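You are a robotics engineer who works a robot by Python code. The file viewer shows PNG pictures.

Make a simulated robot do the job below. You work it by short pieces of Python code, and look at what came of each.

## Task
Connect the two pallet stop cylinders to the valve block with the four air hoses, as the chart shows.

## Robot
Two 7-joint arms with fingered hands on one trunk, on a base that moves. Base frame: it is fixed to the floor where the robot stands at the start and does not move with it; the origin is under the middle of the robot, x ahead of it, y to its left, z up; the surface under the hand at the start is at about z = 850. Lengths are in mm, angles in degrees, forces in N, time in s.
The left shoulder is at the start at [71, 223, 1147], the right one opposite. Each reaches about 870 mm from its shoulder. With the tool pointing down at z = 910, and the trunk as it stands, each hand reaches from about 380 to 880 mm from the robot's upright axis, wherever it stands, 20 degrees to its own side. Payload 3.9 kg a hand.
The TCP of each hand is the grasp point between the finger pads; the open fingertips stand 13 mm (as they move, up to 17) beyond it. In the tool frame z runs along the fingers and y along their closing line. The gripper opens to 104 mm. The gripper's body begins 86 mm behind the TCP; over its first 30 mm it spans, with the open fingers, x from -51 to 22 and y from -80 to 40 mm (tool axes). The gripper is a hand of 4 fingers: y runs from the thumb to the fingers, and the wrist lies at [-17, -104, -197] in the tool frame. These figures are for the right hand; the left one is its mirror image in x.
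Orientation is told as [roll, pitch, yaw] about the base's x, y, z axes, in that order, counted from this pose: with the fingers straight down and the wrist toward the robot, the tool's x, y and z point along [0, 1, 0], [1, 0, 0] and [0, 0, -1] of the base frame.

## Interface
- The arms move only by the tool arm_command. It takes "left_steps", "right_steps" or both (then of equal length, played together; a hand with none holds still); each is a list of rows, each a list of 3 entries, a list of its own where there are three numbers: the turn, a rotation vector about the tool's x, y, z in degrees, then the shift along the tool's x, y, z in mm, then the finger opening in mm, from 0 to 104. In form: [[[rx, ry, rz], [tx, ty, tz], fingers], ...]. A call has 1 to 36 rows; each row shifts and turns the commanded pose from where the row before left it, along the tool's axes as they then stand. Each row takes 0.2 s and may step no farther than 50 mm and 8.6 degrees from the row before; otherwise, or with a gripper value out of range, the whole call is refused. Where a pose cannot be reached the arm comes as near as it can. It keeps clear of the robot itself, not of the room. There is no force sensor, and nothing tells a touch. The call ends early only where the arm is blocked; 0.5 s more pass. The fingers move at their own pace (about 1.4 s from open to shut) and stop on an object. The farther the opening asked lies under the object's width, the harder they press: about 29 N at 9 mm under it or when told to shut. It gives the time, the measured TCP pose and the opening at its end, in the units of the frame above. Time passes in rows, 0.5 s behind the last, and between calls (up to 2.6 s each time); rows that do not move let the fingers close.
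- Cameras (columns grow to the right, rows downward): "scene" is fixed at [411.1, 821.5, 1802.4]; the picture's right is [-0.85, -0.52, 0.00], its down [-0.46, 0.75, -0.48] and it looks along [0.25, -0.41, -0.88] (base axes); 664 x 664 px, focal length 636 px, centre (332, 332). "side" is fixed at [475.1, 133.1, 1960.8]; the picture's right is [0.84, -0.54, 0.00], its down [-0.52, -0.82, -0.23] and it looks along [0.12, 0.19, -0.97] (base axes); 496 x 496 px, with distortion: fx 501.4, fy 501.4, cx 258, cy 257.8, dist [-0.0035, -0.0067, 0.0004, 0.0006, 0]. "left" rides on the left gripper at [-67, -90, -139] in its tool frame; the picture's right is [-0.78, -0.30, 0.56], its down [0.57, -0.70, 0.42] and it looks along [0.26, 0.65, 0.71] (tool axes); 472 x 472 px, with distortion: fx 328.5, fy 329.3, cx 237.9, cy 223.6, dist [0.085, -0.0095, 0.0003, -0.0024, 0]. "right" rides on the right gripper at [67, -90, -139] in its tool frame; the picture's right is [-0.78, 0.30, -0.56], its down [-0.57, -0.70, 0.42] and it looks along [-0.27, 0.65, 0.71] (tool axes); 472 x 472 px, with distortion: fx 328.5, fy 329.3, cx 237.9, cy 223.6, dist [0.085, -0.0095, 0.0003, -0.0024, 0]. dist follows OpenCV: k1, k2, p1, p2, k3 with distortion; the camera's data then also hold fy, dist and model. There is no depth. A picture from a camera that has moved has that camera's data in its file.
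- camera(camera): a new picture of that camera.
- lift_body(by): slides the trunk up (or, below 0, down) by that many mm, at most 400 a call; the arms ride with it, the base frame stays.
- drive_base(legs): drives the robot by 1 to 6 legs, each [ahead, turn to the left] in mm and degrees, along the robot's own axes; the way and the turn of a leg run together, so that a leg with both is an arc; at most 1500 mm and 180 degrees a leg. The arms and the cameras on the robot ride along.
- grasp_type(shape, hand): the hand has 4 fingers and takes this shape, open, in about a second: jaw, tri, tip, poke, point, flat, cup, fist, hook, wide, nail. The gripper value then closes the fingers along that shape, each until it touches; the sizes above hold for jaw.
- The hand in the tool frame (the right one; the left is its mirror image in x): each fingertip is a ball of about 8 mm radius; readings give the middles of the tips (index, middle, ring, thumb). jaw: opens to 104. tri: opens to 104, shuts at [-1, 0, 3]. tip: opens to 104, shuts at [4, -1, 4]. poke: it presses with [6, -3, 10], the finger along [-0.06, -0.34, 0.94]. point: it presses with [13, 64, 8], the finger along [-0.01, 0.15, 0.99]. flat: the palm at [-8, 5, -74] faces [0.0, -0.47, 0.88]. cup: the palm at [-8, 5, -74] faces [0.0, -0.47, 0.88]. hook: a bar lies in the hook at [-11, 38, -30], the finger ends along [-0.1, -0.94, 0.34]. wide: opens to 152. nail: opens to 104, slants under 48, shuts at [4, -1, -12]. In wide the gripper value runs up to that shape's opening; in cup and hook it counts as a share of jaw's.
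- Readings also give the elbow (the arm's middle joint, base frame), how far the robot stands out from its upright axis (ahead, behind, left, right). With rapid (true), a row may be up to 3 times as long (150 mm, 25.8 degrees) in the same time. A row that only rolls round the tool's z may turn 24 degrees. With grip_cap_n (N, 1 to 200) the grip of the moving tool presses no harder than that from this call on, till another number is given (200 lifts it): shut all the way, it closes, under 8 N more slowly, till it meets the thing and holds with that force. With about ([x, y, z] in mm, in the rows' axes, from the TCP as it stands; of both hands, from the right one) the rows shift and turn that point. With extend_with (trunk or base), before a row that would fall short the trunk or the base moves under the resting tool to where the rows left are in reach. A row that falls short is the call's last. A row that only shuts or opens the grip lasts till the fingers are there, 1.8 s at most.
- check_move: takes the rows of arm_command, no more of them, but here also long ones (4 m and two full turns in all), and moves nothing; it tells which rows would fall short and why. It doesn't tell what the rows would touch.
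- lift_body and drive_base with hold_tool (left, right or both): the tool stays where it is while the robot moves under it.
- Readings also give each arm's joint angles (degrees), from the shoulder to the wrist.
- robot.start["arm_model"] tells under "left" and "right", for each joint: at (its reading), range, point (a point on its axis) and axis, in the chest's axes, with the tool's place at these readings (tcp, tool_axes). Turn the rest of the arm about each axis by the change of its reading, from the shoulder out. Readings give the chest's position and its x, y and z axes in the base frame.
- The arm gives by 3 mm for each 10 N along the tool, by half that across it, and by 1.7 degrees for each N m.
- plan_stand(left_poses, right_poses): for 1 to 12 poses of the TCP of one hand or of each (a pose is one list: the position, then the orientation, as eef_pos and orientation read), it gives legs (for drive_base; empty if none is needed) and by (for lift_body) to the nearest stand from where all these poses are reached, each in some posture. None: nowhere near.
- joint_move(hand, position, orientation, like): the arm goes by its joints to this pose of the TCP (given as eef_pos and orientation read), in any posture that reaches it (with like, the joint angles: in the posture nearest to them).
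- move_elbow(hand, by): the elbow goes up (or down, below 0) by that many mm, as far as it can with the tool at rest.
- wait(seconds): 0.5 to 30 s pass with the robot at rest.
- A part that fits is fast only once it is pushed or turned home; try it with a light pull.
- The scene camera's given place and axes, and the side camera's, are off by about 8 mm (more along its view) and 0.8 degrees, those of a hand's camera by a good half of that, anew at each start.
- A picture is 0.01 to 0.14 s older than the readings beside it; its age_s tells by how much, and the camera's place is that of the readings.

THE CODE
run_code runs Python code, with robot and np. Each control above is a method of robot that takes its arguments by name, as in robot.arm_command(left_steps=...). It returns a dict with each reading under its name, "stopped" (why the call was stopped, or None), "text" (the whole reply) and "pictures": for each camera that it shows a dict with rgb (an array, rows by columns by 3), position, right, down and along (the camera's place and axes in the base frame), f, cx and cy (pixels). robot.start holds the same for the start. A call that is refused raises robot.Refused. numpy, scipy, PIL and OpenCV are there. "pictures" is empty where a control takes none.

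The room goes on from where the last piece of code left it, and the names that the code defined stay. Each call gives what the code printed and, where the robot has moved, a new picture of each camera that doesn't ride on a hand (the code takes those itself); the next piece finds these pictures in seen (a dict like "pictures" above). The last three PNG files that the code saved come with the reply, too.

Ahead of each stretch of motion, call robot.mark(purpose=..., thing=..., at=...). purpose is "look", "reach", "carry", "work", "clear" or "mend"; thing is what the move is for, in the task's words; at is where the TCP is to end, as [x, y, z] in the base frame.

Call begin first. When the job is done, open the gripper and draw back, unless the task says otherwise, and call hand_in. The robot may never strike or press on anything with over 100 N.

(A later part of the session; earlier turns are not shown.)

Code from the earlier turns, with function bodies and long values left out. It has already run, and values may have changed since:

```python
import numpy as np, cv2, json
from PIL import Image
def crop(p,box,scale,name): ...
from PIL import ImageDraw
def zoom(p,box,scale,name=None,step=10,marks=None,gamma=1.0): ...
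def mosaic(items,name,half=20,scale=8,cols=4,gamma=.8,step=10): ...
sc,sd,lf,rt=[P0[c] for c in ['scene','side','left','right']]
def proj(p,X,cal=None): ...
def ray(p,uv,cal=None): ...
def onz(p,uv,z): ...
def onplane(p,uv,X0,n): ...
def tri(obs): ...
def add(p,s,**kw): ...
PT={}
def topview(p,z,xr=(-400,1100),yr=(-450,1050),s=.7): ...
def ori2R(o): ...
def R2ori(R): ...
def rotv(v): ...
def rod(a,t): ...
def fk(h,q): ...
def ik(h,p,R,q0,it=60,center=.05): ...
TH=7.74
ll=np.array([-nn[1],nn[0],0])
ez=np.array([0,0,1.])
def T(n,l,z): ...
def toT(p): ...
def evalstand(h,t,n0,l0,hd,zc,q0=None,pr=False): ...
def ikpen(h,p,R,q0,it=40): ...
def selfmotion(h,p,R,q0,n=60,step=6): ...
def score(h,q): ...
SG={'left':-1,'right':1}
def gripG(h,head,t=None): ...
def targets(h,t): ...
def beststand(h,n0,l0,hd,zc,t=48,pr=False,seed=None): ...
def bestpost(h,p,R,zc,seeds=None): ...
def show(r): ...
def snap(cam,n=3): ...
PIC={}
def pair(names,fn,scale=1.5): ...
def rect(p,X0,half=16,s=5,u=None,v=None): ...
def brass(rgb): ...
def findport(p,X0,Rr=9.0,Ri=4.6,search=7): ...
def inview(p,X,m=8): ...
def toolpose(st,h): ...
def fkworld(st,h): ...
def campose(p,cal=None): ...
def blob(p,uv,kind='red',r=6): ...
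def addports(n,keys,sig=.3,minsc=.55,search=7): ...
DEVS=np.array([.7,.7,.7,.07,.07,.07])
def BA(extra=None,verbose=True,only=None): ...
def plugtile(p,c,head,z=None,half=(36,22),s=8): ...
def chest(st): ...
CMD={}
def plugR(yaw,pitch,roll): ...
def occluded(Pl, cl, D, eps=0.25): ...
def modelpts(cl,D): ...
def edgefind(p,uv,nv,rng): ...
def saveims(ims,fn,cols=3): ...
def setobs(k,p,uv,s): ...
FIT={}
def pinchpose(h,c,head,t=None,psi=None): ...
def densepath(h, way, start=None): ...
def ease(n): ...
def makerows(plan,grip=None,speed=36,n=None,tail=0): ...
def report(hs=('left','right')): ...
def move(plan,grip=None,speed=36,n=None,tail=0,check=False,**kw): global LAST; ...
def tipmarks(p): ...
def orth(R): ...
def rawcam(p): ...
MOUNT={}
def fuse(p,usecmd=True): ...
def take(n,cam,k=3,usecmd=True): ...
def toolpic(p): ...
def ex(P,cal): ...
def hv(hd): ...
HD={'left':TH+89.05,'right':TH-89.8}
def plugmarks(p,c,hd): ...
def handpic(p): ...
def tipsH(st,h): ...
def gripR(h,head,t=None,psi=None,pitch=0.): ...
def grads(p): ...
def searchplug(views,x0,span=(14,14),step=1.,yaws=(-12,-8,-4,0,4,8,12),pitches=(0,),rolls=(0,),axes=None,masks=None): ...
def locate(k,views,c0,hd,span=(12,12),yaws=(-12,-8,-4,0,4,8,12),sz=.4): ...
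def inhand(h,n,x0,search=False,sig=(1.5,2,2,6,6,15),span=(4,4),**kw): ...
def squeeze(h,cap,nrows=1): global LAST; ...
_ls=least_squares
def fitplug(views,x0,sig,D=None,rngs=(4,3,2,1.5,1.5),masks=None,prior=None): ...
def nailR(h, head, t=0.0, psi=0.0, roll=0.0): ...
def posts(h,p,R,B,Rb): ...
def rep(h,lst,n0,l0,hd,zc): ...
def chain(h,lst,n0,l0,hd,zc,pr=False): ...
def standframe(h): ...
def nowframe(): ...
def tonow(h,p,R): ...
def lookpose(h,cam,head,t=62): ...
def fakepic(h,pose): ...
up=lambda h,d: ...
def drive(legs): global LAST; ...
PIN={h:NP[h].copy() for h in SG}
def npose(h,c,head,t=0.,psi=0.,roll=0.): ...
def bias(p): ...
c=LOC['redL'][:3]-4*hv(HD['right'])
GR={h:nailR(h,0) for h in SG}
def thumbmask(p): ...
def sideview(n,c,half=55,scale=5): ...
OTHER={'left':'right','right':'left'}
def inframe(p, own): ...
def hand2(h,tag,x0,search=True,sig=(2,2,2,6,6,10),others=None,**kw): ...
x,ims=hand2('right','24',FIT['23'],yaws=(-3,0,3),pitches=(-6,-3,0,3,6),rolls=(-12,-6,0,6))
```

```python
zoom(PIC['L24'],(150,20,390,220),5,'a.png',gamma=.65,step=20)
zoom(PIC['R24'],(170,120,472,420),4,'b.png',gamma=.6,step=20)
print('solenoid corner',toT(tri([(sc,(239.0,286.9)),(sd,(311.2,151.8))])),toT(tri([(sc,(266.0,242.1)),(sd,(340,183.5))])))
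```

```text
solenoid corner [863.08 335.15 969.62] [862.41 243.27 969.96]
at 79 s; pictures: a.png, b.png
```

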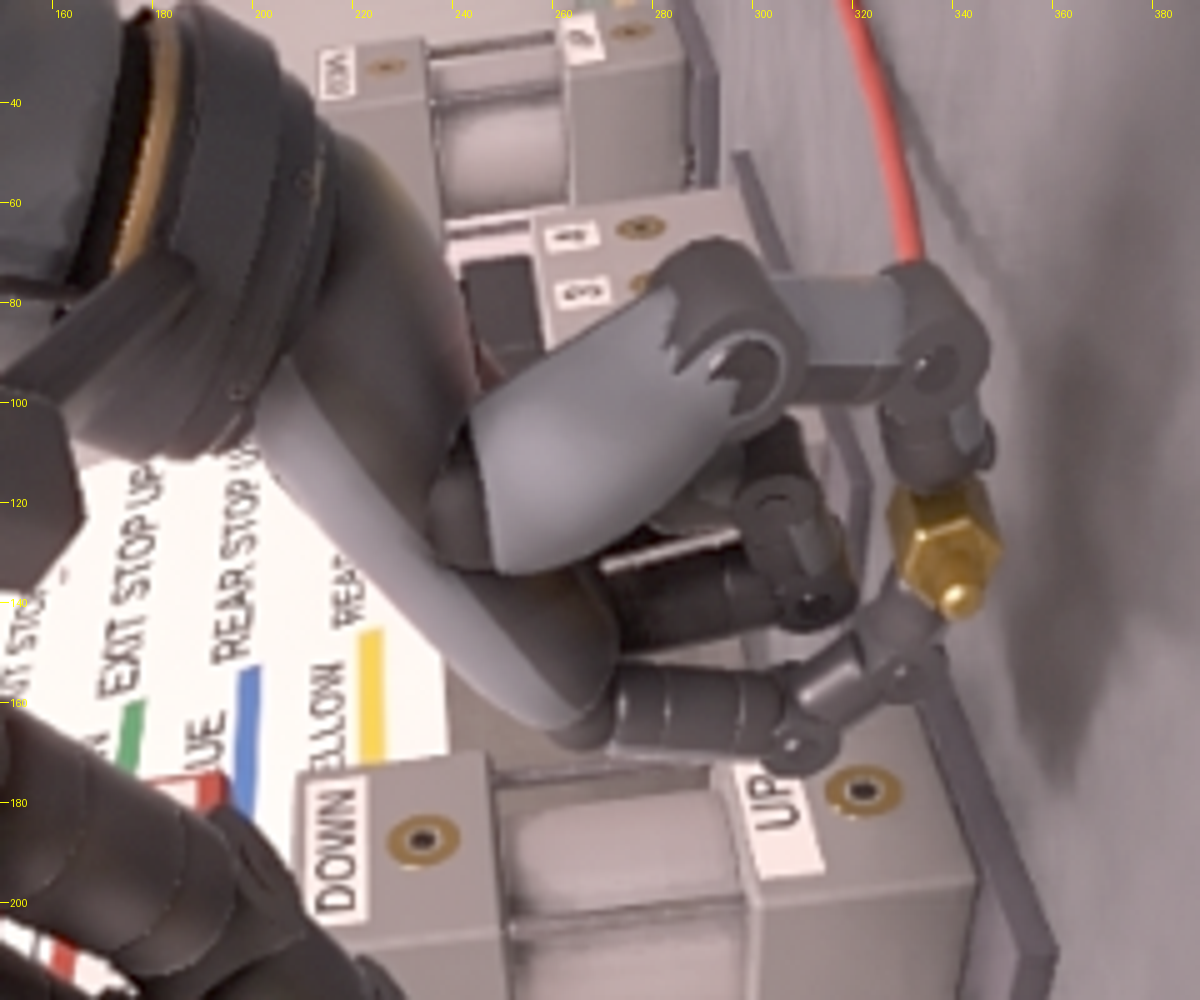

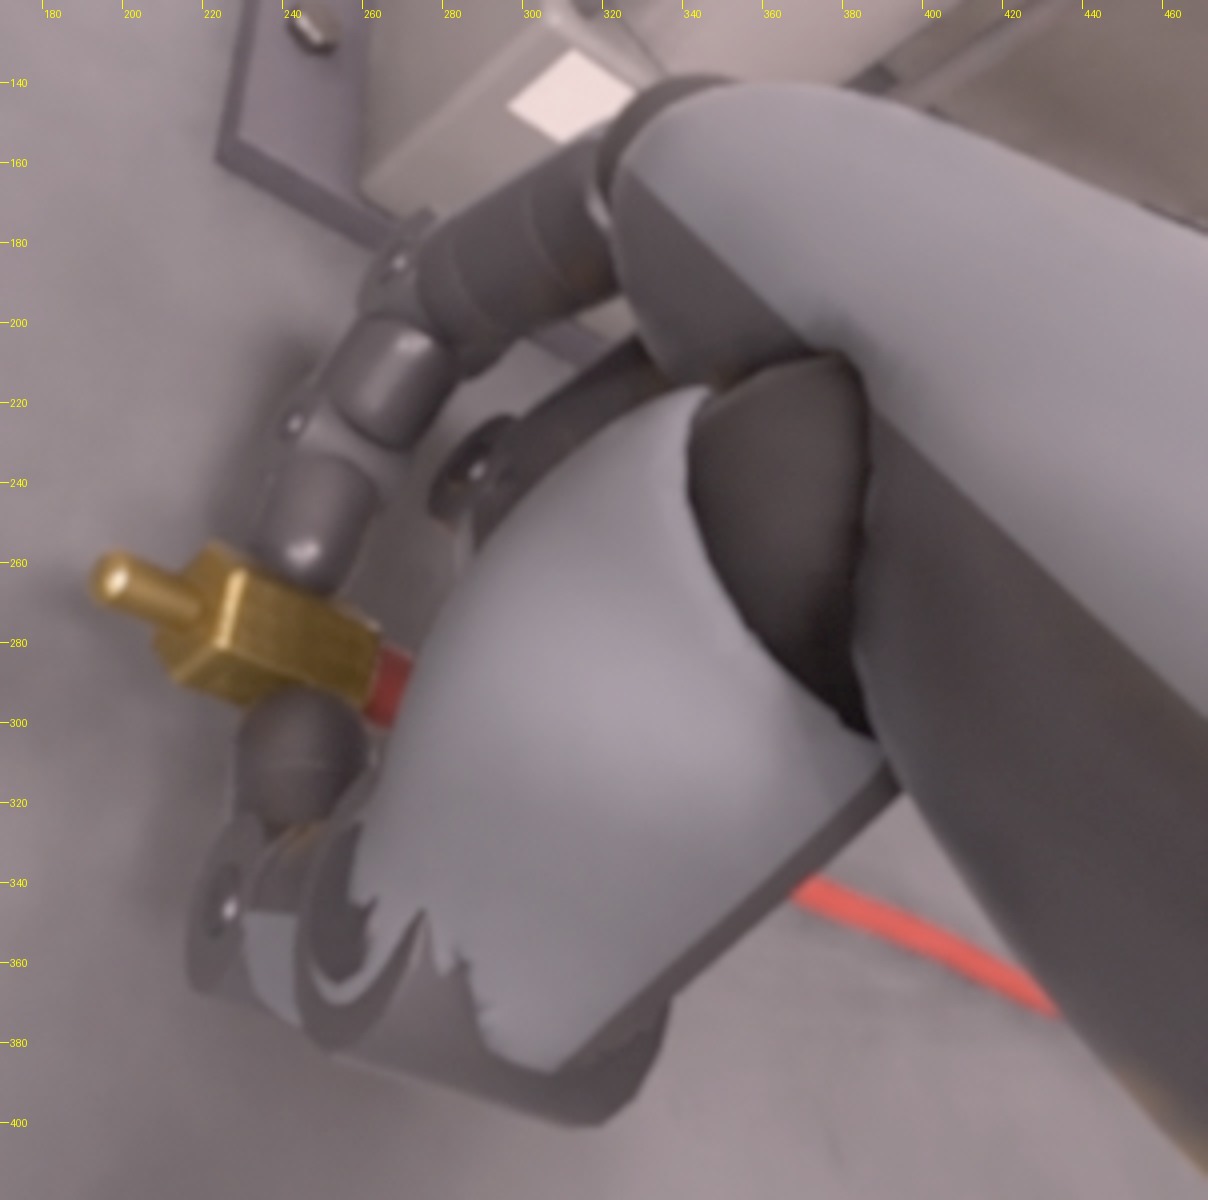

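```python
qo=handpic(PIC['R24']); ql=inframe(PIC['L24'],PIC['R24'])
KN={'idxDIP':((243,225),(329.5,153.7)),'idxPIP':((269.3,185.3),(308.3,168.5)),'midPIP':((289,236.5),(312.5,140.5)),'thIP':((226,345),(336.3,92.3)),'thMCP':((251,352),(298,93)),'idxMCPfront':((324,161),(260,164)),'thBase':((343,232),(249,133)),'web':((385,222),(238,130)),'stemtip':((198.5,264.5),(340.5,139.3))}
x=FIT['24']; Rp=plugR(x[3],x[4],0); x2=FIT['22']; Rp2=plugR(x2[3],x2[4],0); HP={}
for k,(a,b) in KN.items():
    X=tri([(qo,a),(ql,b)]); HP[k]=X; print(k,X,'res',np.linalg.norm(proj(qo,X)-a).round(1),'plug frame now',(X-x[:3])@Rp,' at 5N',(X-x2[:3])@Rp2)
for k,X in (('cam',campose(qo)[0]),('wrist',GR['right']@(np.array([-17,-104,-197])-PIN['right']))): print(k,X,(X-x[:3])@Rp)
```

```text
idxDIP [ 12.8  -25.94   3.85] res 1.2 plug frame now [  1.82 -28.5    5.54]  at 5N [  4.97 -27.29   5.29]
idxPIP [ 15.28 -42.2   23.1 ] res 1.1 plug frame now [  1.94 -44.69  25.01]  at 5N [  5.59 -43.74  24.53]
midPIP [ -8.97 -28.64  16.04] res 0.1 plug frame now [-17.47 -23.98  20.95]  at 5N [-16.3  -26.2   18.57]
thIP [-0.35 35.59  5.17] res 1.3 plug frame now [ 9.47 33.96  5.66]  at 5N [ 2.69 35.58  6.72]
thMCP [ 7.1  47.47 38.13] res 0.9 plug frame now [25.41 42.78 36.51]  at 5N [13.73 46.   39.17]
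idxMCPfront [ 20.61 -15.18  71.08] res 4.7 plug frame now [ 23.11 -20.86  70.23]  at 5N [ 17.92 -18.04  71.94]
thBase [15.15 21.67 79.11] res 5.0 plug frame now [31.08 15.77 77.1 ]  at 5N [19.29 19.2  79.92]
web [ 9.98 20.23 88.45] res 2.3 plug frame now [27.26 16.08 87.16]  at 5N [14.44 18.67 89.52]
stemtip [25.23  8.64  2.03] res 0.3 plug frame now [24.23  0.17  0.14]  at 5N [23.05  4.63  2.54]
cam [ 61.75  89.54 128.66] [104.15  64.83 115.66]
wrist [-21. 103. 185.] [ 40.   104.43 182.9 ]
at 79 s; pictures: none, as the robot has not moved
```

```python
zoom(PIC['L18'],(0,0,200,160),6,'a.png',gamma=.6)
take('sc24','scene'); zoom(PIC['sc24'],(225,470,305,570),9,'b.png',gamma=.6)
print('BL',toT(tri([(sd,(310,86)),(lf,(170,137)),(PIC['R2'],(129.5,180.7))])),'TL',toT(tri([(sc,(43,177)),(lf,(33,10)),(PIC['L1'],(130.5,98)),(PIC['R2'],(216.7,51))])),'BR',toT(PT['chBR']))
def box_marks(p,own):
    x,R=own['tool']; c,Rc=campose(own); return [proj(p,c+Rc@np.array([a,b,d])) for a in(-15,15) for b in(-12,12) for d in(0,-25)]+[proj(p,c)]
zoom(PIC['L18'],(0,40,120,140),8,'a.png',gamma=.6,marks=box_marks(PIC['L18'],PIC['R18']))
zoom(PIC['sc24'],(225,490,305,570),9,'b.png',gamma=.6,marks=box_marks(PIC['sc24'],PIC['R24']))
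```

```text
BL [951.04 442.5  996.56] TL [1006.68  443.75 1258.67] BR [951.35  64.13 993.93]
at 79 s; pictures: a.png, b.png
```

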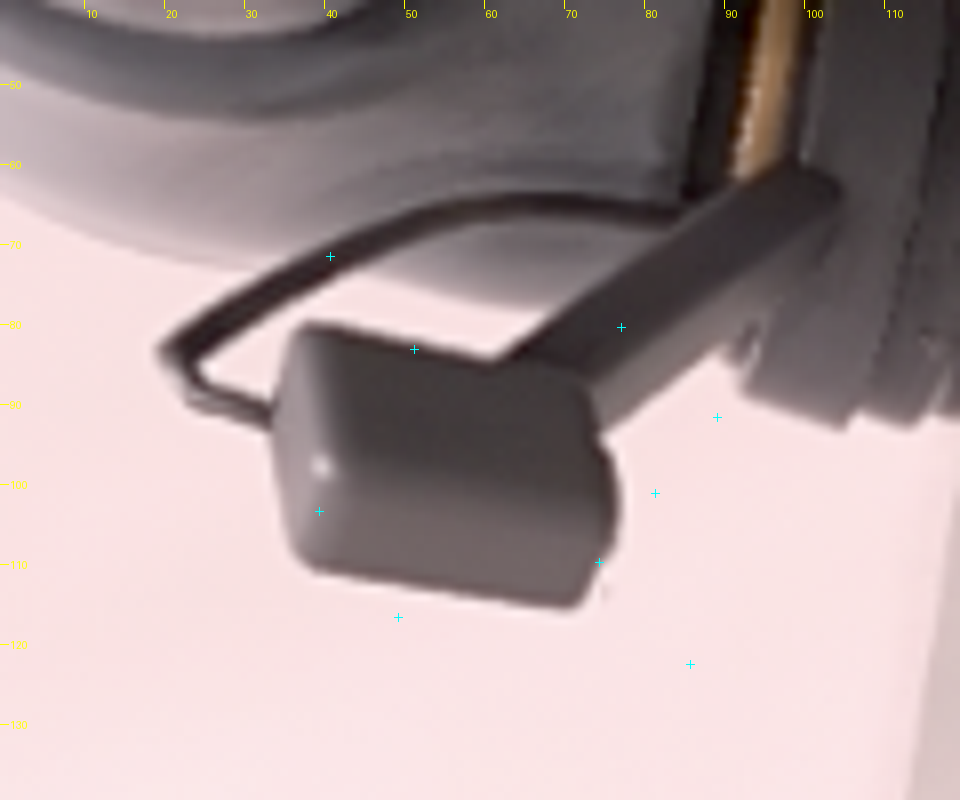

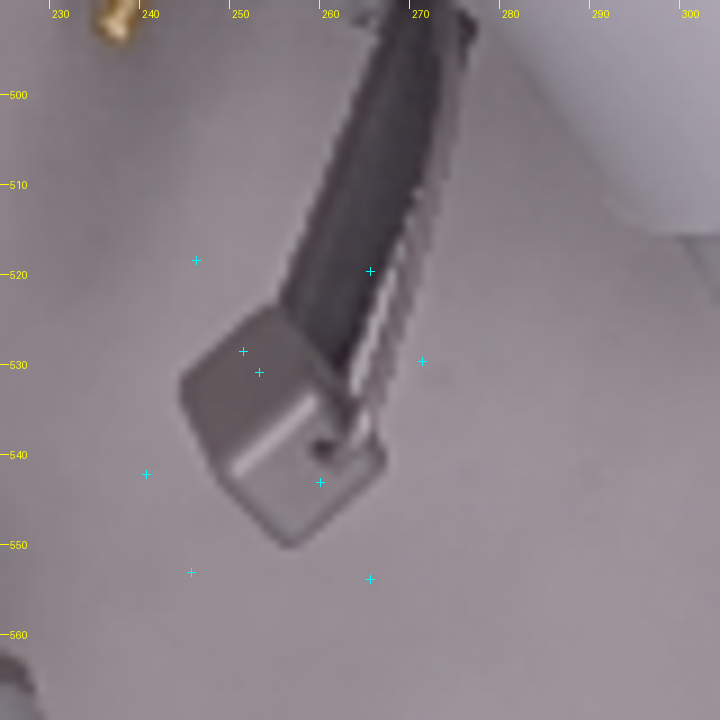

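```python
robot.mark(purpose='carry',thing='red air hose, left end, to valve port 1',at=T(770,323,890).round().tolist())
plan={'right':[npose('right',T(722,480,900),TH+48,4),npose('right',T(722,380,902),TH+12,8),npose('right',T(765,326,902),TH-17,8)]}
move(plan,speed=26,check=True)
move(plan,speed=26)
x,ims=hand2('right','25',FIT['24'],yaws=(-4,0,4,8),pitches=(-12,-8,-4,0,4,8),rolls=(-12,-6,0,6))
def world(h,x,own):
    xt,R=own['tool']; M=R@GR[h].T; Rw=M@plugR(*x[3:]); c=xt+R@PIN[h]+M@x[:3]; a=Rw[:,0]
    return c,a,np.degrees(np.arctan2(a[1],a[0]))-TH,np.degrees(np.arcsin(a[2]))
c,a,yw,pt=world('right',x,PIC['R25']); print('world centre',toT(c),'tip',toT(c+25*a),'yaw',yw,'pitch',pt)
saveims(ims,'a.png'); saveims([sideview('L25',c,60,8)],'b.png')
saveims([np.array(zoom(PIC[n],(170,215,300,345),5,None,gamma=.6)) for n in ('R24','R25')],'c.png')
```

```text
17 rows every row is in reach
right fingertips at the last pose, as now bent (base frame): [[716.0, 415.0, 904.0], [693.0, 431.0, 945.0], [674.0, 437.0, 949.0], [711.0, 441.0, 902.0]]
right pinch [765.04 327.66 900.84] err [ 0.02  1.67 -1.16] [ 0.02  0.1  -0.04] w 10.2 tips [8.2, 10.9, -12.0] [-0.5, -15.2, -13.9] q [  19.   23.   -6.   71.   -9. -105.  127.]
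t 83.2 stopped None
25 plug [  4.24   1.89   0.03  17.12  10.33 -14.08] sd [0.12 0.12 0.16 0.38 0.46 0.79] tip [27.75  9.13  4.51]
   fingertips [[4.2, -11.9, 0.0], [-4.5, 14.2, 1.9]] w 10.2
world centre [769.4  327.89 902.18] tip [793.2  328.2  909.82] yaw 0.7545091924105964 pitch 17.79389411592064
at 83 s; pictures: scene, side, a.png, b.png, c.png
```

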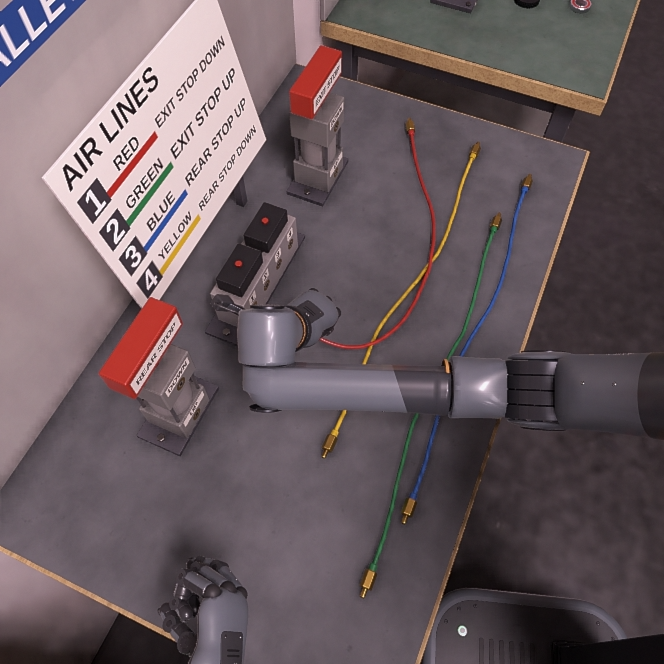

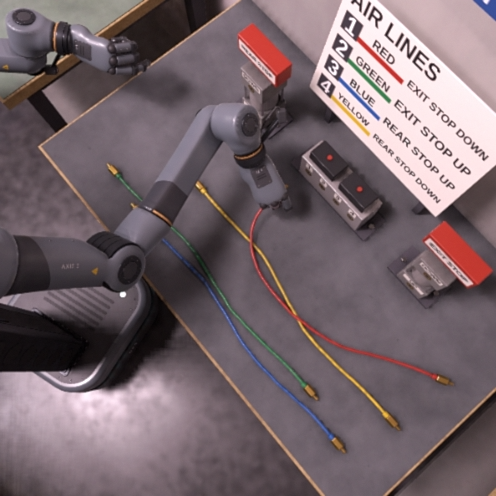

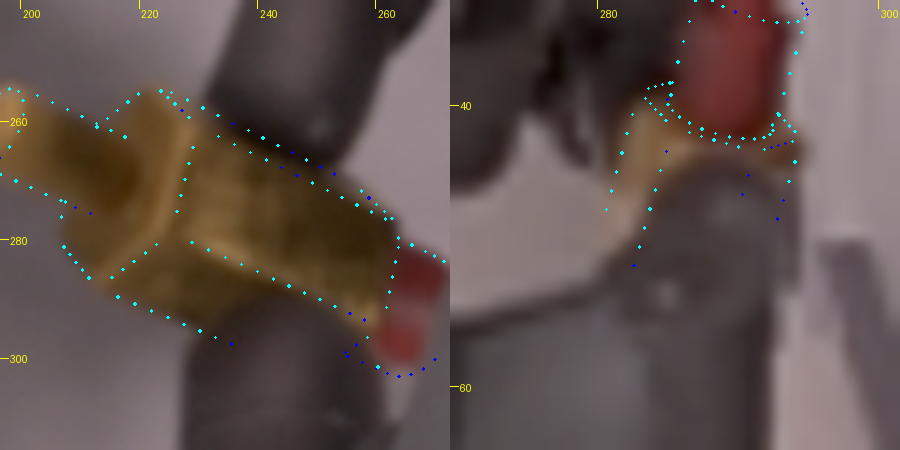

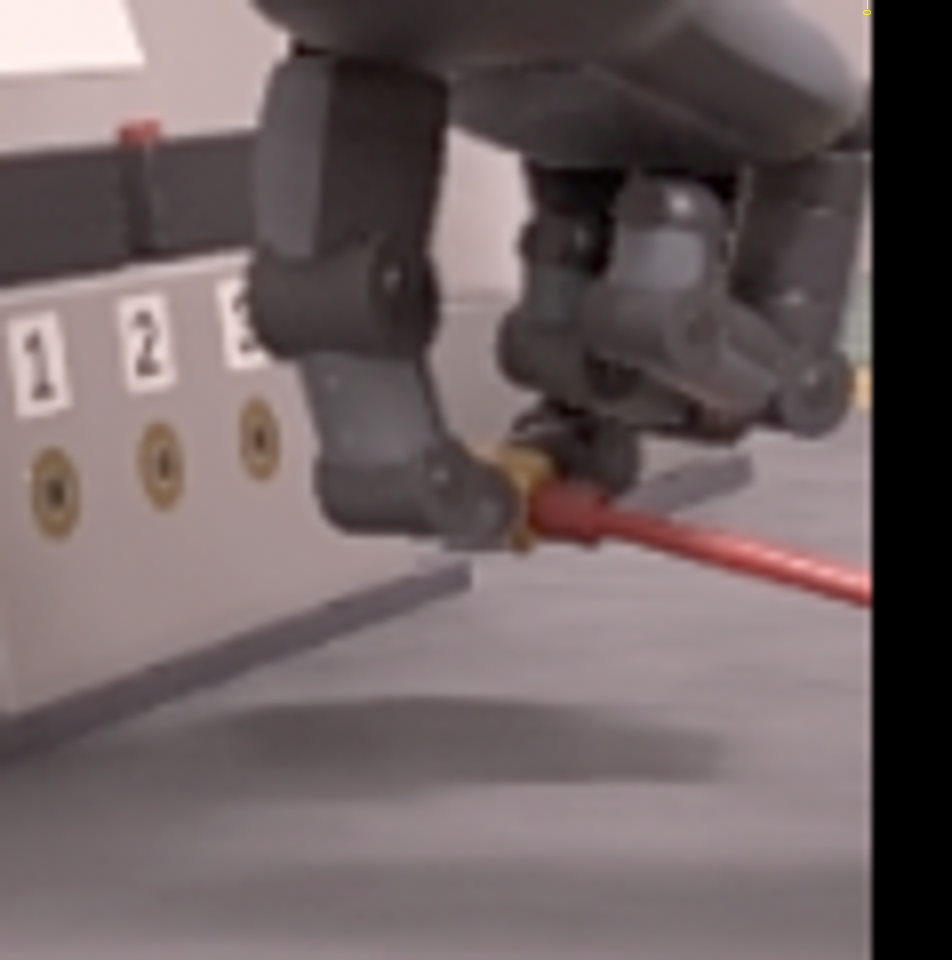

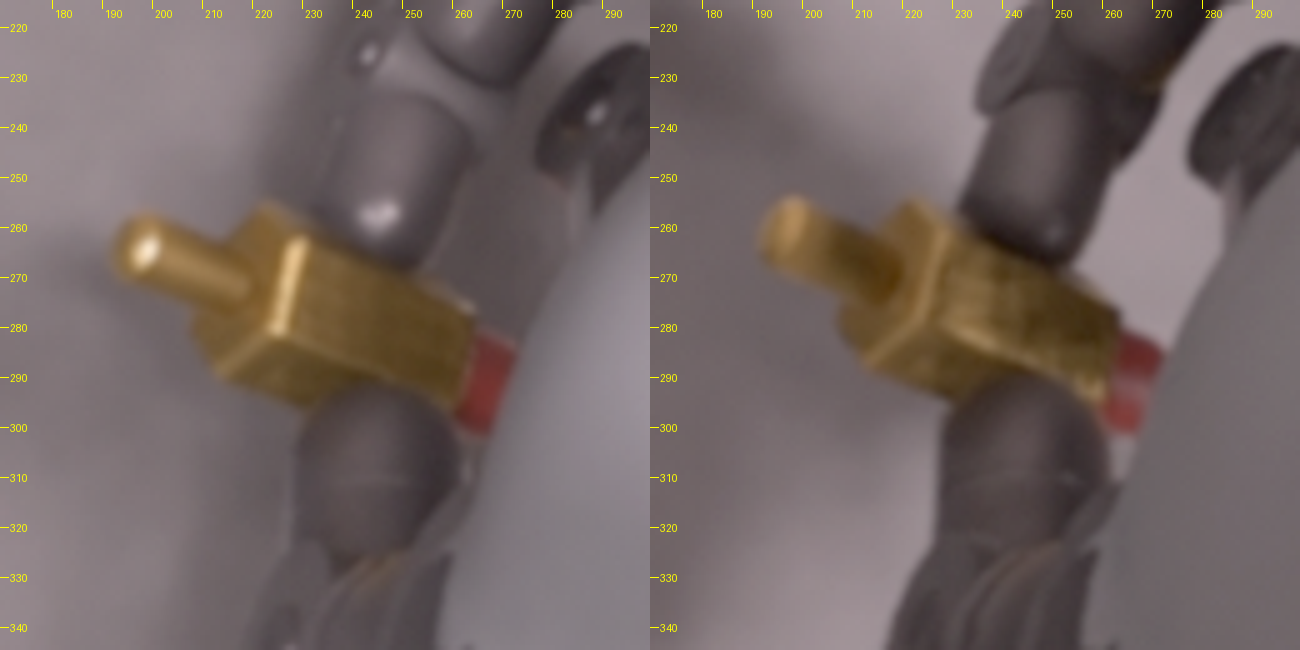

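```python
x25,sg,D,ims=fitplug([handpic(PIC['R25'])],FIT['24'],np.array([.3,.3,.3,3,3,5]),rngs=(2.5,2,1.5,1.5),masks=[thumbmask(PIC['R25'])]); print(x25,sg,x25[:3]+plugR(*x25[3:])@[25,0,0])
TN=TH+.18; an=hv(TN)
def alignR(h,x,roll,keep=0.):
    # hand orientation that lays the held plug along the port axis; 'keep' degrees of its in-hand pitch stay uncorrected
    A=plugR(x[3],x[4]-keep,0)
    return rotv([0,0,TN])@rotv([SG[h]*roll,0,0])@A.T@GR[h]
def tippose(h,x,R,tip):
    th=x[:3]+plugR(*x[3:])@[25,0,0]; M=R@GR[h].T
    return np.asarray(tip)-M@th-R@PIN[h],R
def clear(h,pose):
    p,R=pose; M=R@GR[h].T; o=p+R@PIN[h]; m=np.array([1,SG[h],1]); out={k:toT(o+M@(v*m)).round(0).tolist() for k,v in HP.items() if k not in('stemtip','web')}
    c,Rc=MOUNT[h]; box=np.array([toT(p+R@(c+Rc@np.array([a,b,d]))) for a in(-10,10) for b in(-10,10) for d in(0,-30)])
    out['chart gap']=round(float((951+.212*(box[:,2]-995)-box[:,0]).min()),1); out['cam']=box.mean(0).round(0).tolist(); out['wrist']=toT(p+R@np.array([-17*SG[h],-104,-197])).round(0).tolist(); return out
for keep in (4,7,9):
    R=alignR('right',x25,22,keep); print(keep,clear('right',tippose('right',x25,R,PT['P1']+13*an)))
R=alignR('right',x25,22,7); pr=tippose('right',x25,R,PT['P1']-35*an); obs=lookpose('left',T(590,745,928),TH-22,66)
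print([proj(fakepic('left',obs),PT[k]).round(0) for k in ('P1','P2','RU','RD')],toT(obs[0]))
move({'right':[pr],'left':[obs]},check=True)
```

```text
[  3.23   0.53  -2.17  16.66   9.3  -13.43] [0.13 0.16 0.22 0.37 0.48 0.81] [26.86  7.6   1.87]
4 {'idxDIP': [843.0, 295.0, 894.0], 'idxPIP': [842.0, 273.0, 905.0], 'midPIP': [822.0, 293.0, 908.0], 'thIP': [847.0, 353.0, 918.0], 'thMCP': [861.0, 350.0, 951.0], 'idxMCPfront': [859.0, 278.0, 958.0], 'thBase': [865.0, 309.0, 978.0], 'chart gap': 1.8, 'cam': [943.0, 344.0, 1048.0], 'wrist': [864.0, 351.0, 1110.0]}
7 {'idxDIP': [842.0, 296.0, 892.0], 'idxPIP': [841.0, 273.0, 904.0], 'midPIP': [821.0, 294.0, 906.0], 'thIP': [847.0, 353.0, 917.0], 'thMCP': [859.0, 350.0, 951.0], 'idxMCPfront': [856.0, 278.0, 957.0], 'thBase': [861.0, 310.0, 978.0], 'chart gap': 10.1, 'cam': [936.0, 342.0, 1051.0], 'wrist': [854.0, 352.0, 1110.0]}
9 {'idxDIP': [842.0, 296.0, 892.0], 'idxPIP': [840.0, 274.0, 903.0], 'midPIP': [821.0, 295.0, 904.0], 'thIP': [847.0, 354.0, 916.0], 'thMCP': [858.0, 350.0, 950.0], 'idxMCPfront': [853.0, 278.0, 957.0], 'thBase': [859.0, 310.0, 978.0], 'chart gap': 15.7, 'cam': [931.0, 341.0, 1054.0], 'wrist': [848.0, 352.0, 1109.0]}
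[array([289., 204.]), array([286., 189.]), array([329., 302.]), array([219., 314.])] [715.23 620.32 954.31]
6 rows every row is in reach
left fingertips at the last pose, as now bent (base frame): [[621.0, 683.0, 953.0], [590.0, 728.0, 982.0], [592.0, 737.0, 1001.0], [632.0, 738.0, 946.0]]
right fingertips at the last pose, as now bent (base frame): [[741.0, 415.0, 895.0], [728.0, 413.0, 944.0], [711.0, 416.0, 954.0], [737.0, 440.0, 907.0]]
at 83 s; pictures: scene, side
```

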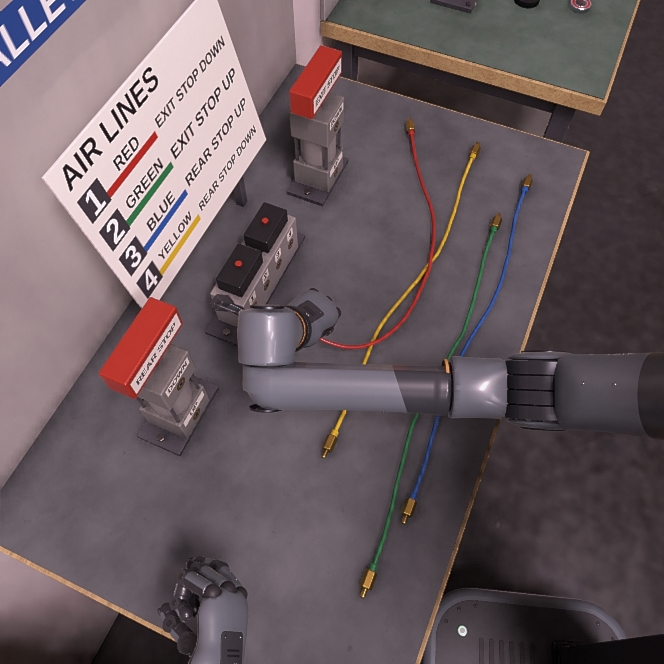

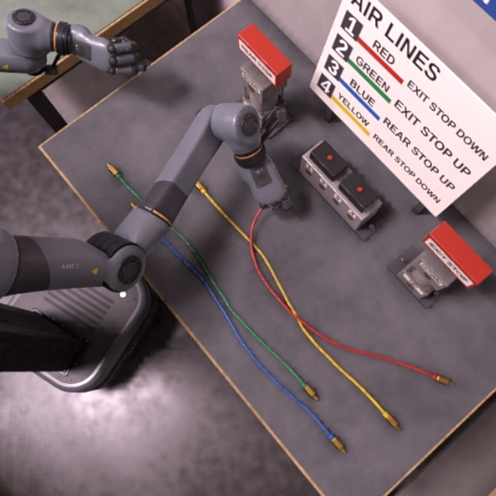

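```python
R=alignR('right',x25,22,5); pr=tippose('right',x25,R,PT['P1']-25*an)
robot.mark(purpose='carry',thing='red air hose, left end, to valve port 1',at=pr[0].round().tolist())
move({'right':[pr],'left':[obs]},n=7)
def look(h,tag,x0,port,csig=(.6,.4,.4),obsv=True):
    own=take(h[0].upper()+tag,h); x1,sg,D,ims=fitplug([handpic(own)],x0,np.array([*csig,3,3,5]),rngs=(2.5,2,1.5,1.5),masks=[thumbmask(own)])
    c,a,yw,pt=world(h,x1,own); tip=c+25*a; FIT[tag]=x1
    print(tag,'own fit',x1,'tip-port',toT(tip-PT[port]),'yaw %.1f pitch %.1f'%(yw-.18,pt),'bias',toT(bias(own)[0]),'tips',tipsH(own['state'],h).round(1).tolist())
    ims=[np.array(zoom(own,(170,215,300,345) if h=='right' else (176,212,306,342),5,None,gamma=.6,marks=[proj(own,c+u*a) for u in (-12,12,25)]))]
    if obsv:
        p=take(OTHER[h][0].upper()+tag,OTHER[h],4); u=proj(p,(tip+PT[port])/2); hf=26
        mk=[proj(p,X) for X in (tip,c+12*a,c-22.5*a,PT[port])]
        im=zoom(p,(int(u[0])-hf,int(u[1])-hf,int(u[0])+hf,int(u[1])+hf),12.5,None,10,mk,.65); ims.append(np.rot90(np.array(im),-1 if p['cam']=='left' else 1))
    saveims(ims,'a.png'); return x1
x26=look('right','26',x25,'P1')
saveims([sideview('L26',PT['P1']-30*an+20*ez,70,7)],'b.png'); zoom(PIC['R26'],(0,0,472,472),2,'c.png',step=50,gamma=.7)
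```

```text
right pinch [799.58 323.92 899.83] err [ 0.31  0.92 -0.76] [ 0.17 -0.09 -0.05] w 10.2 tips [8.2, 10.9, -12.0] [-0.5, -15.2, -13.9] q [  33.   28.    5.   51.   11. -103.  108.]
left pinch [702.89 625.58 954.88] err [-0.59  0.59 -0.61] [0.17 0.26 0.07] w 40.5 tips [-9.1, 27.0, 3.6] [0.1, -29.5, 2.2] q [ 35.  14. -62.  64. -31.  25.   2.]
t 85.2 stopped None
26 own fit [  3.29   0.38  -2.22  17.96  11.03 -15.54] tip-port [-25.08   0.5    0.88] yaw -1.3 pitch 6.8 bias [0.01 0.98 0.06] tips [[4.2, -11.9, 0.0], [-4.5, 14.2, 1.9]]
at 85 s; pictures: scene, side, a.png, b.png, c.png
```

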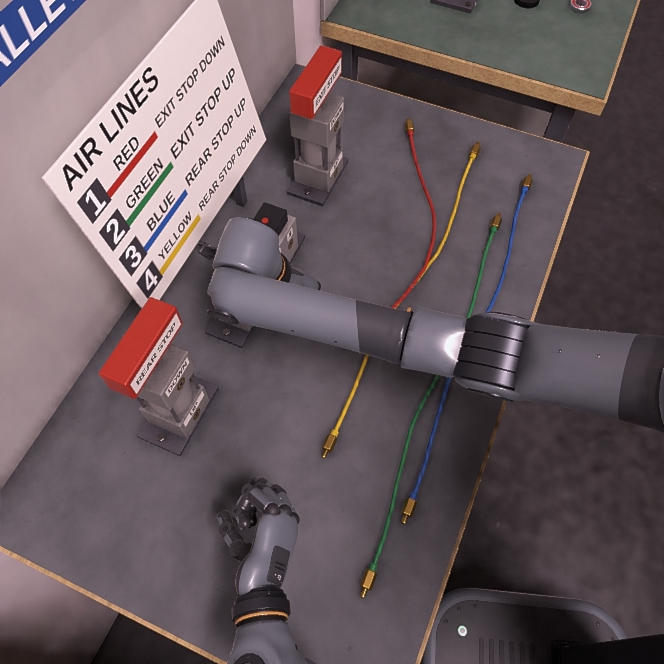

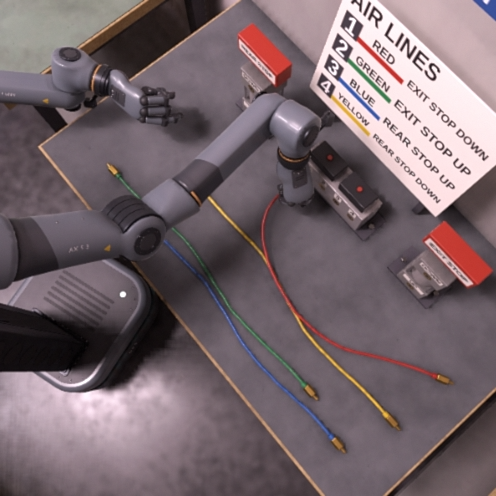

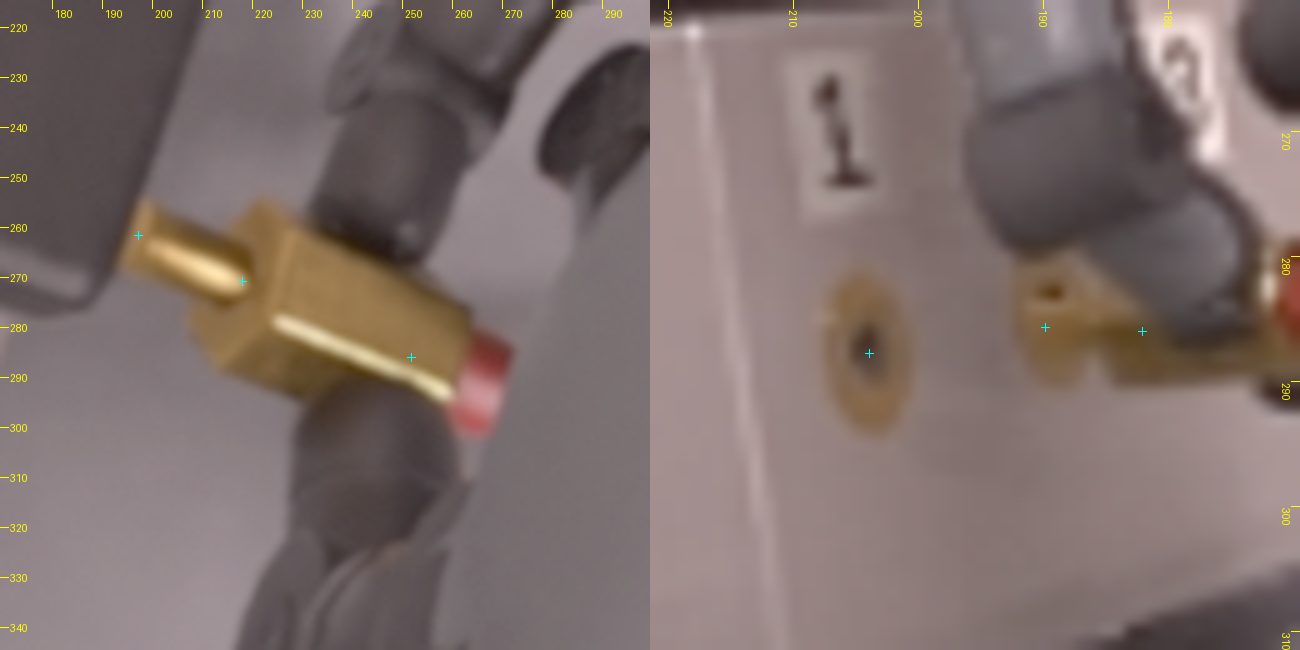

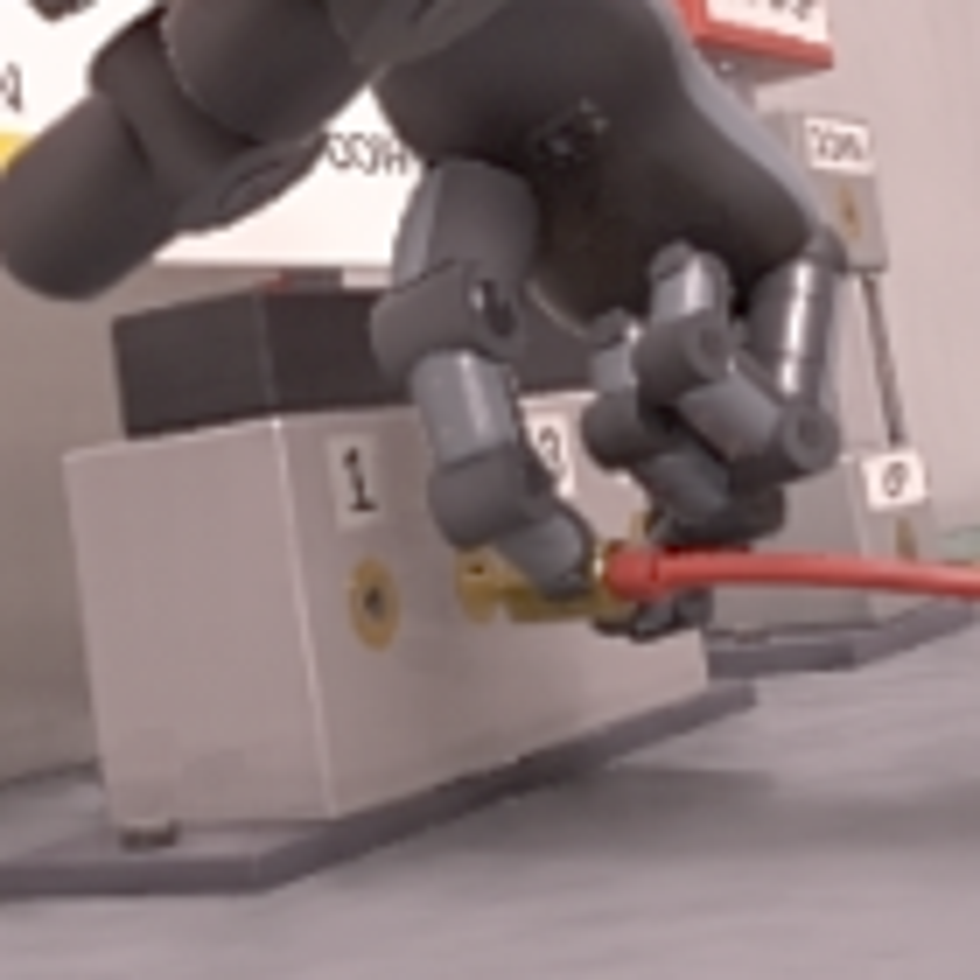

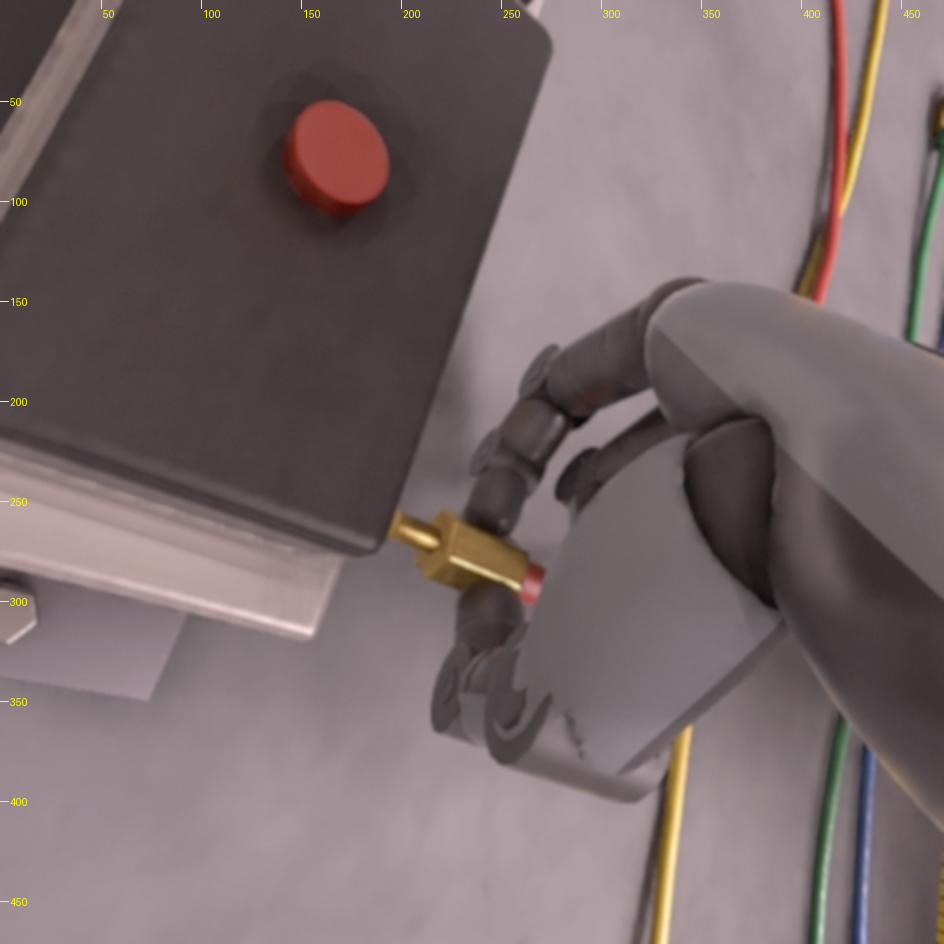

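```python
print('btnA predicted',proj(PIC['R26'],PT['btnA']),'seen about (169,75)')
print('block corner',proj(PIC['R26'],PT['VFL']),'seen about (156,318)')
def shift(h,d,rot=None,about=None):
    p,R=CMD[h]
    if rot is not None: M=rotv(rot); p=about+M@(p-about); R=M@R
    return p+d,R
move({'right':[shift('right',11*an-.5*ll-.7*ez)]},n=3)
x27=look('right','27',x26,'P1',csig=(.3,.3,.3))
```

```text
btnA predicted [168.49  81.14] seen about (169,75)
block corner [156.42 319.91] seen about (156,318)
right pinch [811.12 324.99 899.14] err [ 0.86  2.44 -0.76] [ 0.16 -0.18  0.11] w 10.1 tips [8.2, 10.9, -12.0] [0.8, -15.2, -12.0] q [  37.   29.    4.   45.   11. -100.  108.]
t 86.2 stopped None
27 own fit [  3.4    0.42  -2.29  19.54  15.14 -16.35] tip-port [-13.77   0.77   1.76] yaw -1.4 pitch 11.3 bias [ 1.05  2.39 -0.52] tips [[4.2, -11.9, 0.0], [-3.2, 14.2, 0.0]]
at 86 s; pictures: scene, side, a.png
```

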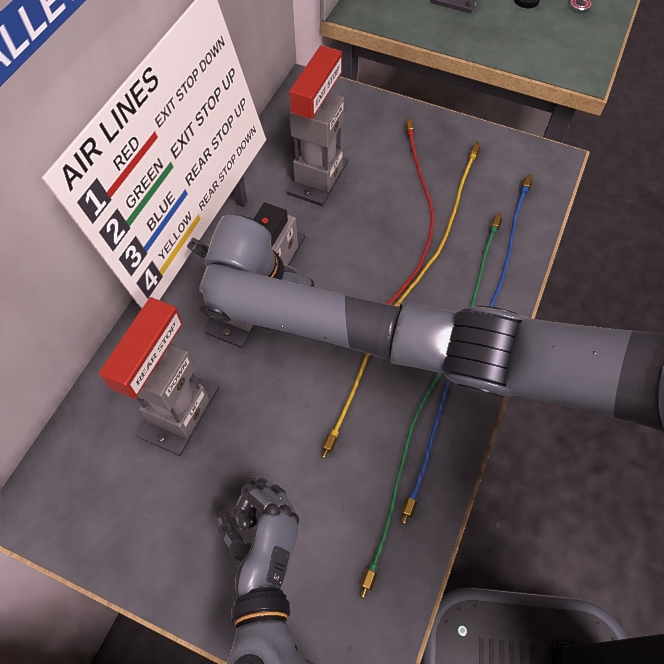

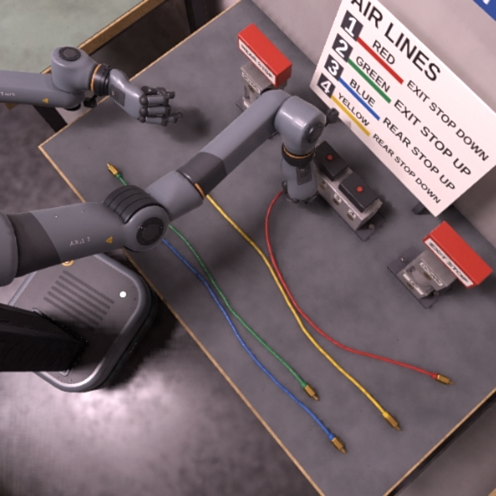

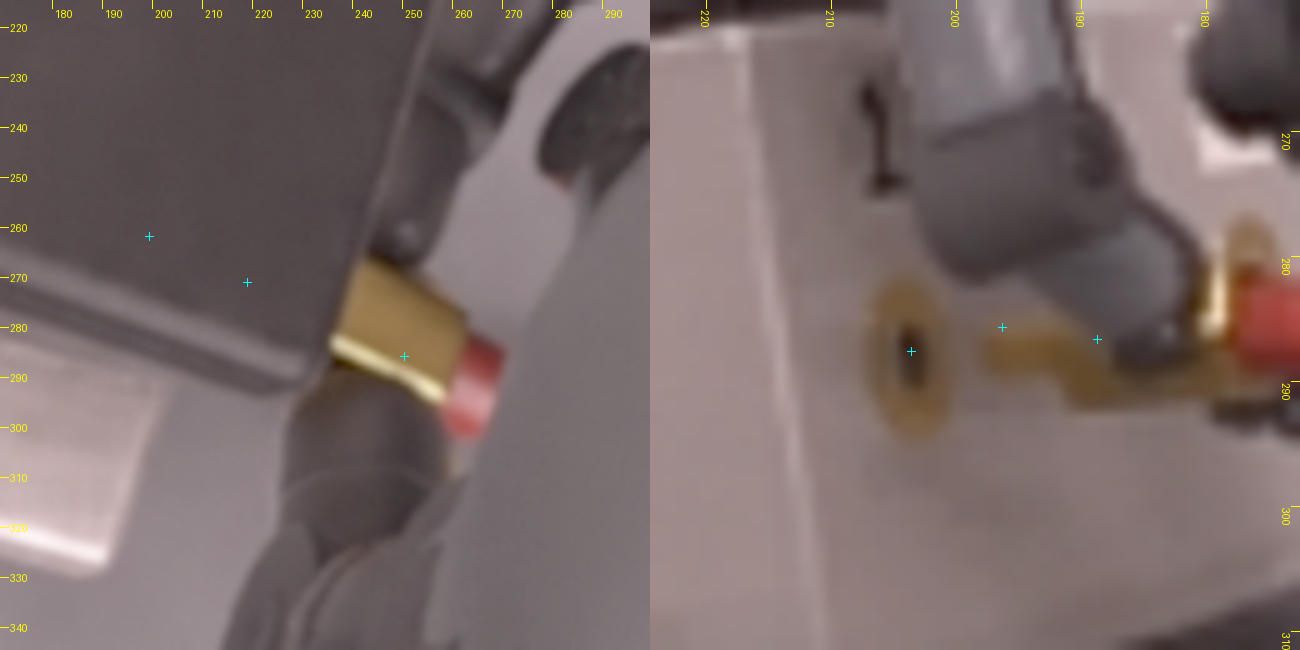

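```python
def anchor(p,keys):
    # small pose correction of picture p so that the listed ports project where they are seen
    p['dev']=np.zeros(6); ob=[]
    for k in keys:
        if inview(p,PT[k]):
            uv,s_,X=findport(p,PT[k],10,5,5)
            if s_>.6: ob.append((k,uv,s_))
    def f(d):
        p['dev']=d; return np.r_[np.concatenate([(proj(p,PT[k])-uv)/(.1 if k==keys[0] else .4) for k,uv,s_ in ob]),d/DEVS]
    p['dev']=_ls(f,np.zeros(6)).x; print('anchor',p['name'],[(k,round(float(s_),2),(proj(p,PT[k])-uv).round(2).tolist()) for k,uv,s_ in ob],p['dev'])
def sideplane(p,port,fn=None,dl=0.,s=14,nr=(-48,14),zr=15):
    U,V=np.meshgrid(np.arange(nr[0]*s,nr[1]*s+1)/s,np.arange(zr*s,-zr*s-1,-1)/s)
    X=PT[port]+dl*ll+U[...,None]*an+V[...,None]*ez; uv=proj(p,X).astype(np.float32)
    im=cv2.remap(p['rgb'],uv[...,0],uv[...,1],cv2.INTER_CUBIC); b=brass(im)
    for u in range(-30,1,2):
        j=int((u-nr[0])*s); pr_=b[:,j]; v=V[:,j]; m=np.abs(v)<9; bg=np.percentile(pr_[m],10); w=np.clip((pr_-bg)/(pr_[m].max()-bg+1e-9)-.35,0,.3)*m
        if pr_[m].max()-bg>.08: print('n%+d: z %.2f w %.1f'%(u,(w*v).sum()/w.sum(),w.sum()/.3/s),end=' | ')
    print()
    g=Image.fromarray((255*(im/255.)**.65).astype(np.uint8)); d=ImageDraw.Draw(g)
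    for v in (-3.3,3.3): d.line([(0,(zr-v)*s),(g.width,(zr-v)*s)],fill=(0,255,255))
    for u in range(-40,11,10): d.line([((u-nr[0])*s,0),((u-nr[0])*s,14)],fill=(255,255,0)); d.text(((u-nr[0])*s+3,5),str(u),fill=(255,255,0))
    if fn: g.save(fn)
    return np.array(g)
for n in ('L26','L27'): anchor(PIC[n],['P1','RU','RD'])
saveims([sideplane(PIC['L26'],'P1'),sideplane(PIC['L27'],'P1')],'a.png',1)
zoom(PIC['R27'],(0,0,472,472),2,'b.png',step=50,gamma=.7,marks=[proj(PIC['R27'],PT[k]) for k in ('btnA','VFL','boltVL')])
```

```text
anchor L26 [('P1', 0.76, [-0.0, 0.01]), ('RU', 0.96, [0.04, -0.22])] [-0.02 -0.21  0.18  0.   -0.01 -0.01]
anchor L27 [('P1', 0.71, [-0.03, 0.0]), ('RU', 0.96, [0.19, -0.08])] [-0.36 -0.14  0.05  0.   -0.05 -0.02]
n-30: z 1.42 w 8.1 | n-28: z 1.44 w 10.5 | n-26: z 1.00 w 8.8 | n-24: z 1.36 w 11.7 | n-22: z 2.07 w 9.4 | n-20: z 2.11 w 6.9 | n-6: z 0.34 w 9.4 | n-4: z 0.48 w 13.3 | n-2: z 0.26 w 8.5 | n+0: z 0.69 w 11.1 | 
n-30: z -5.61 w 5.6 | n-28: z -5.08 w 6.7 | n-26: z -4.65 w 7.0 | n-24: z -3.59 w 8.7 | n-22: z -2.68 w 9.4 | n-20: z -1.15 w 6.6 | n-18: z -0.64 w 6.2 | n-16: z -0.63 w 6.2 | n-14: z -0.66 w 5.9 | n-12: z -0.62 w 5.7 | n-10: z -0.56 w 6.0 | n-8: z 0.11 w 7.0 | n-6: z 0.68 w 10.8 | n-4: z 0.19 w 14.2 | n-2: z 0.64 w 9.3 | n+0: z 0.22 w 11.8 |
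at 86 s; pictures: a.png, b.png
```

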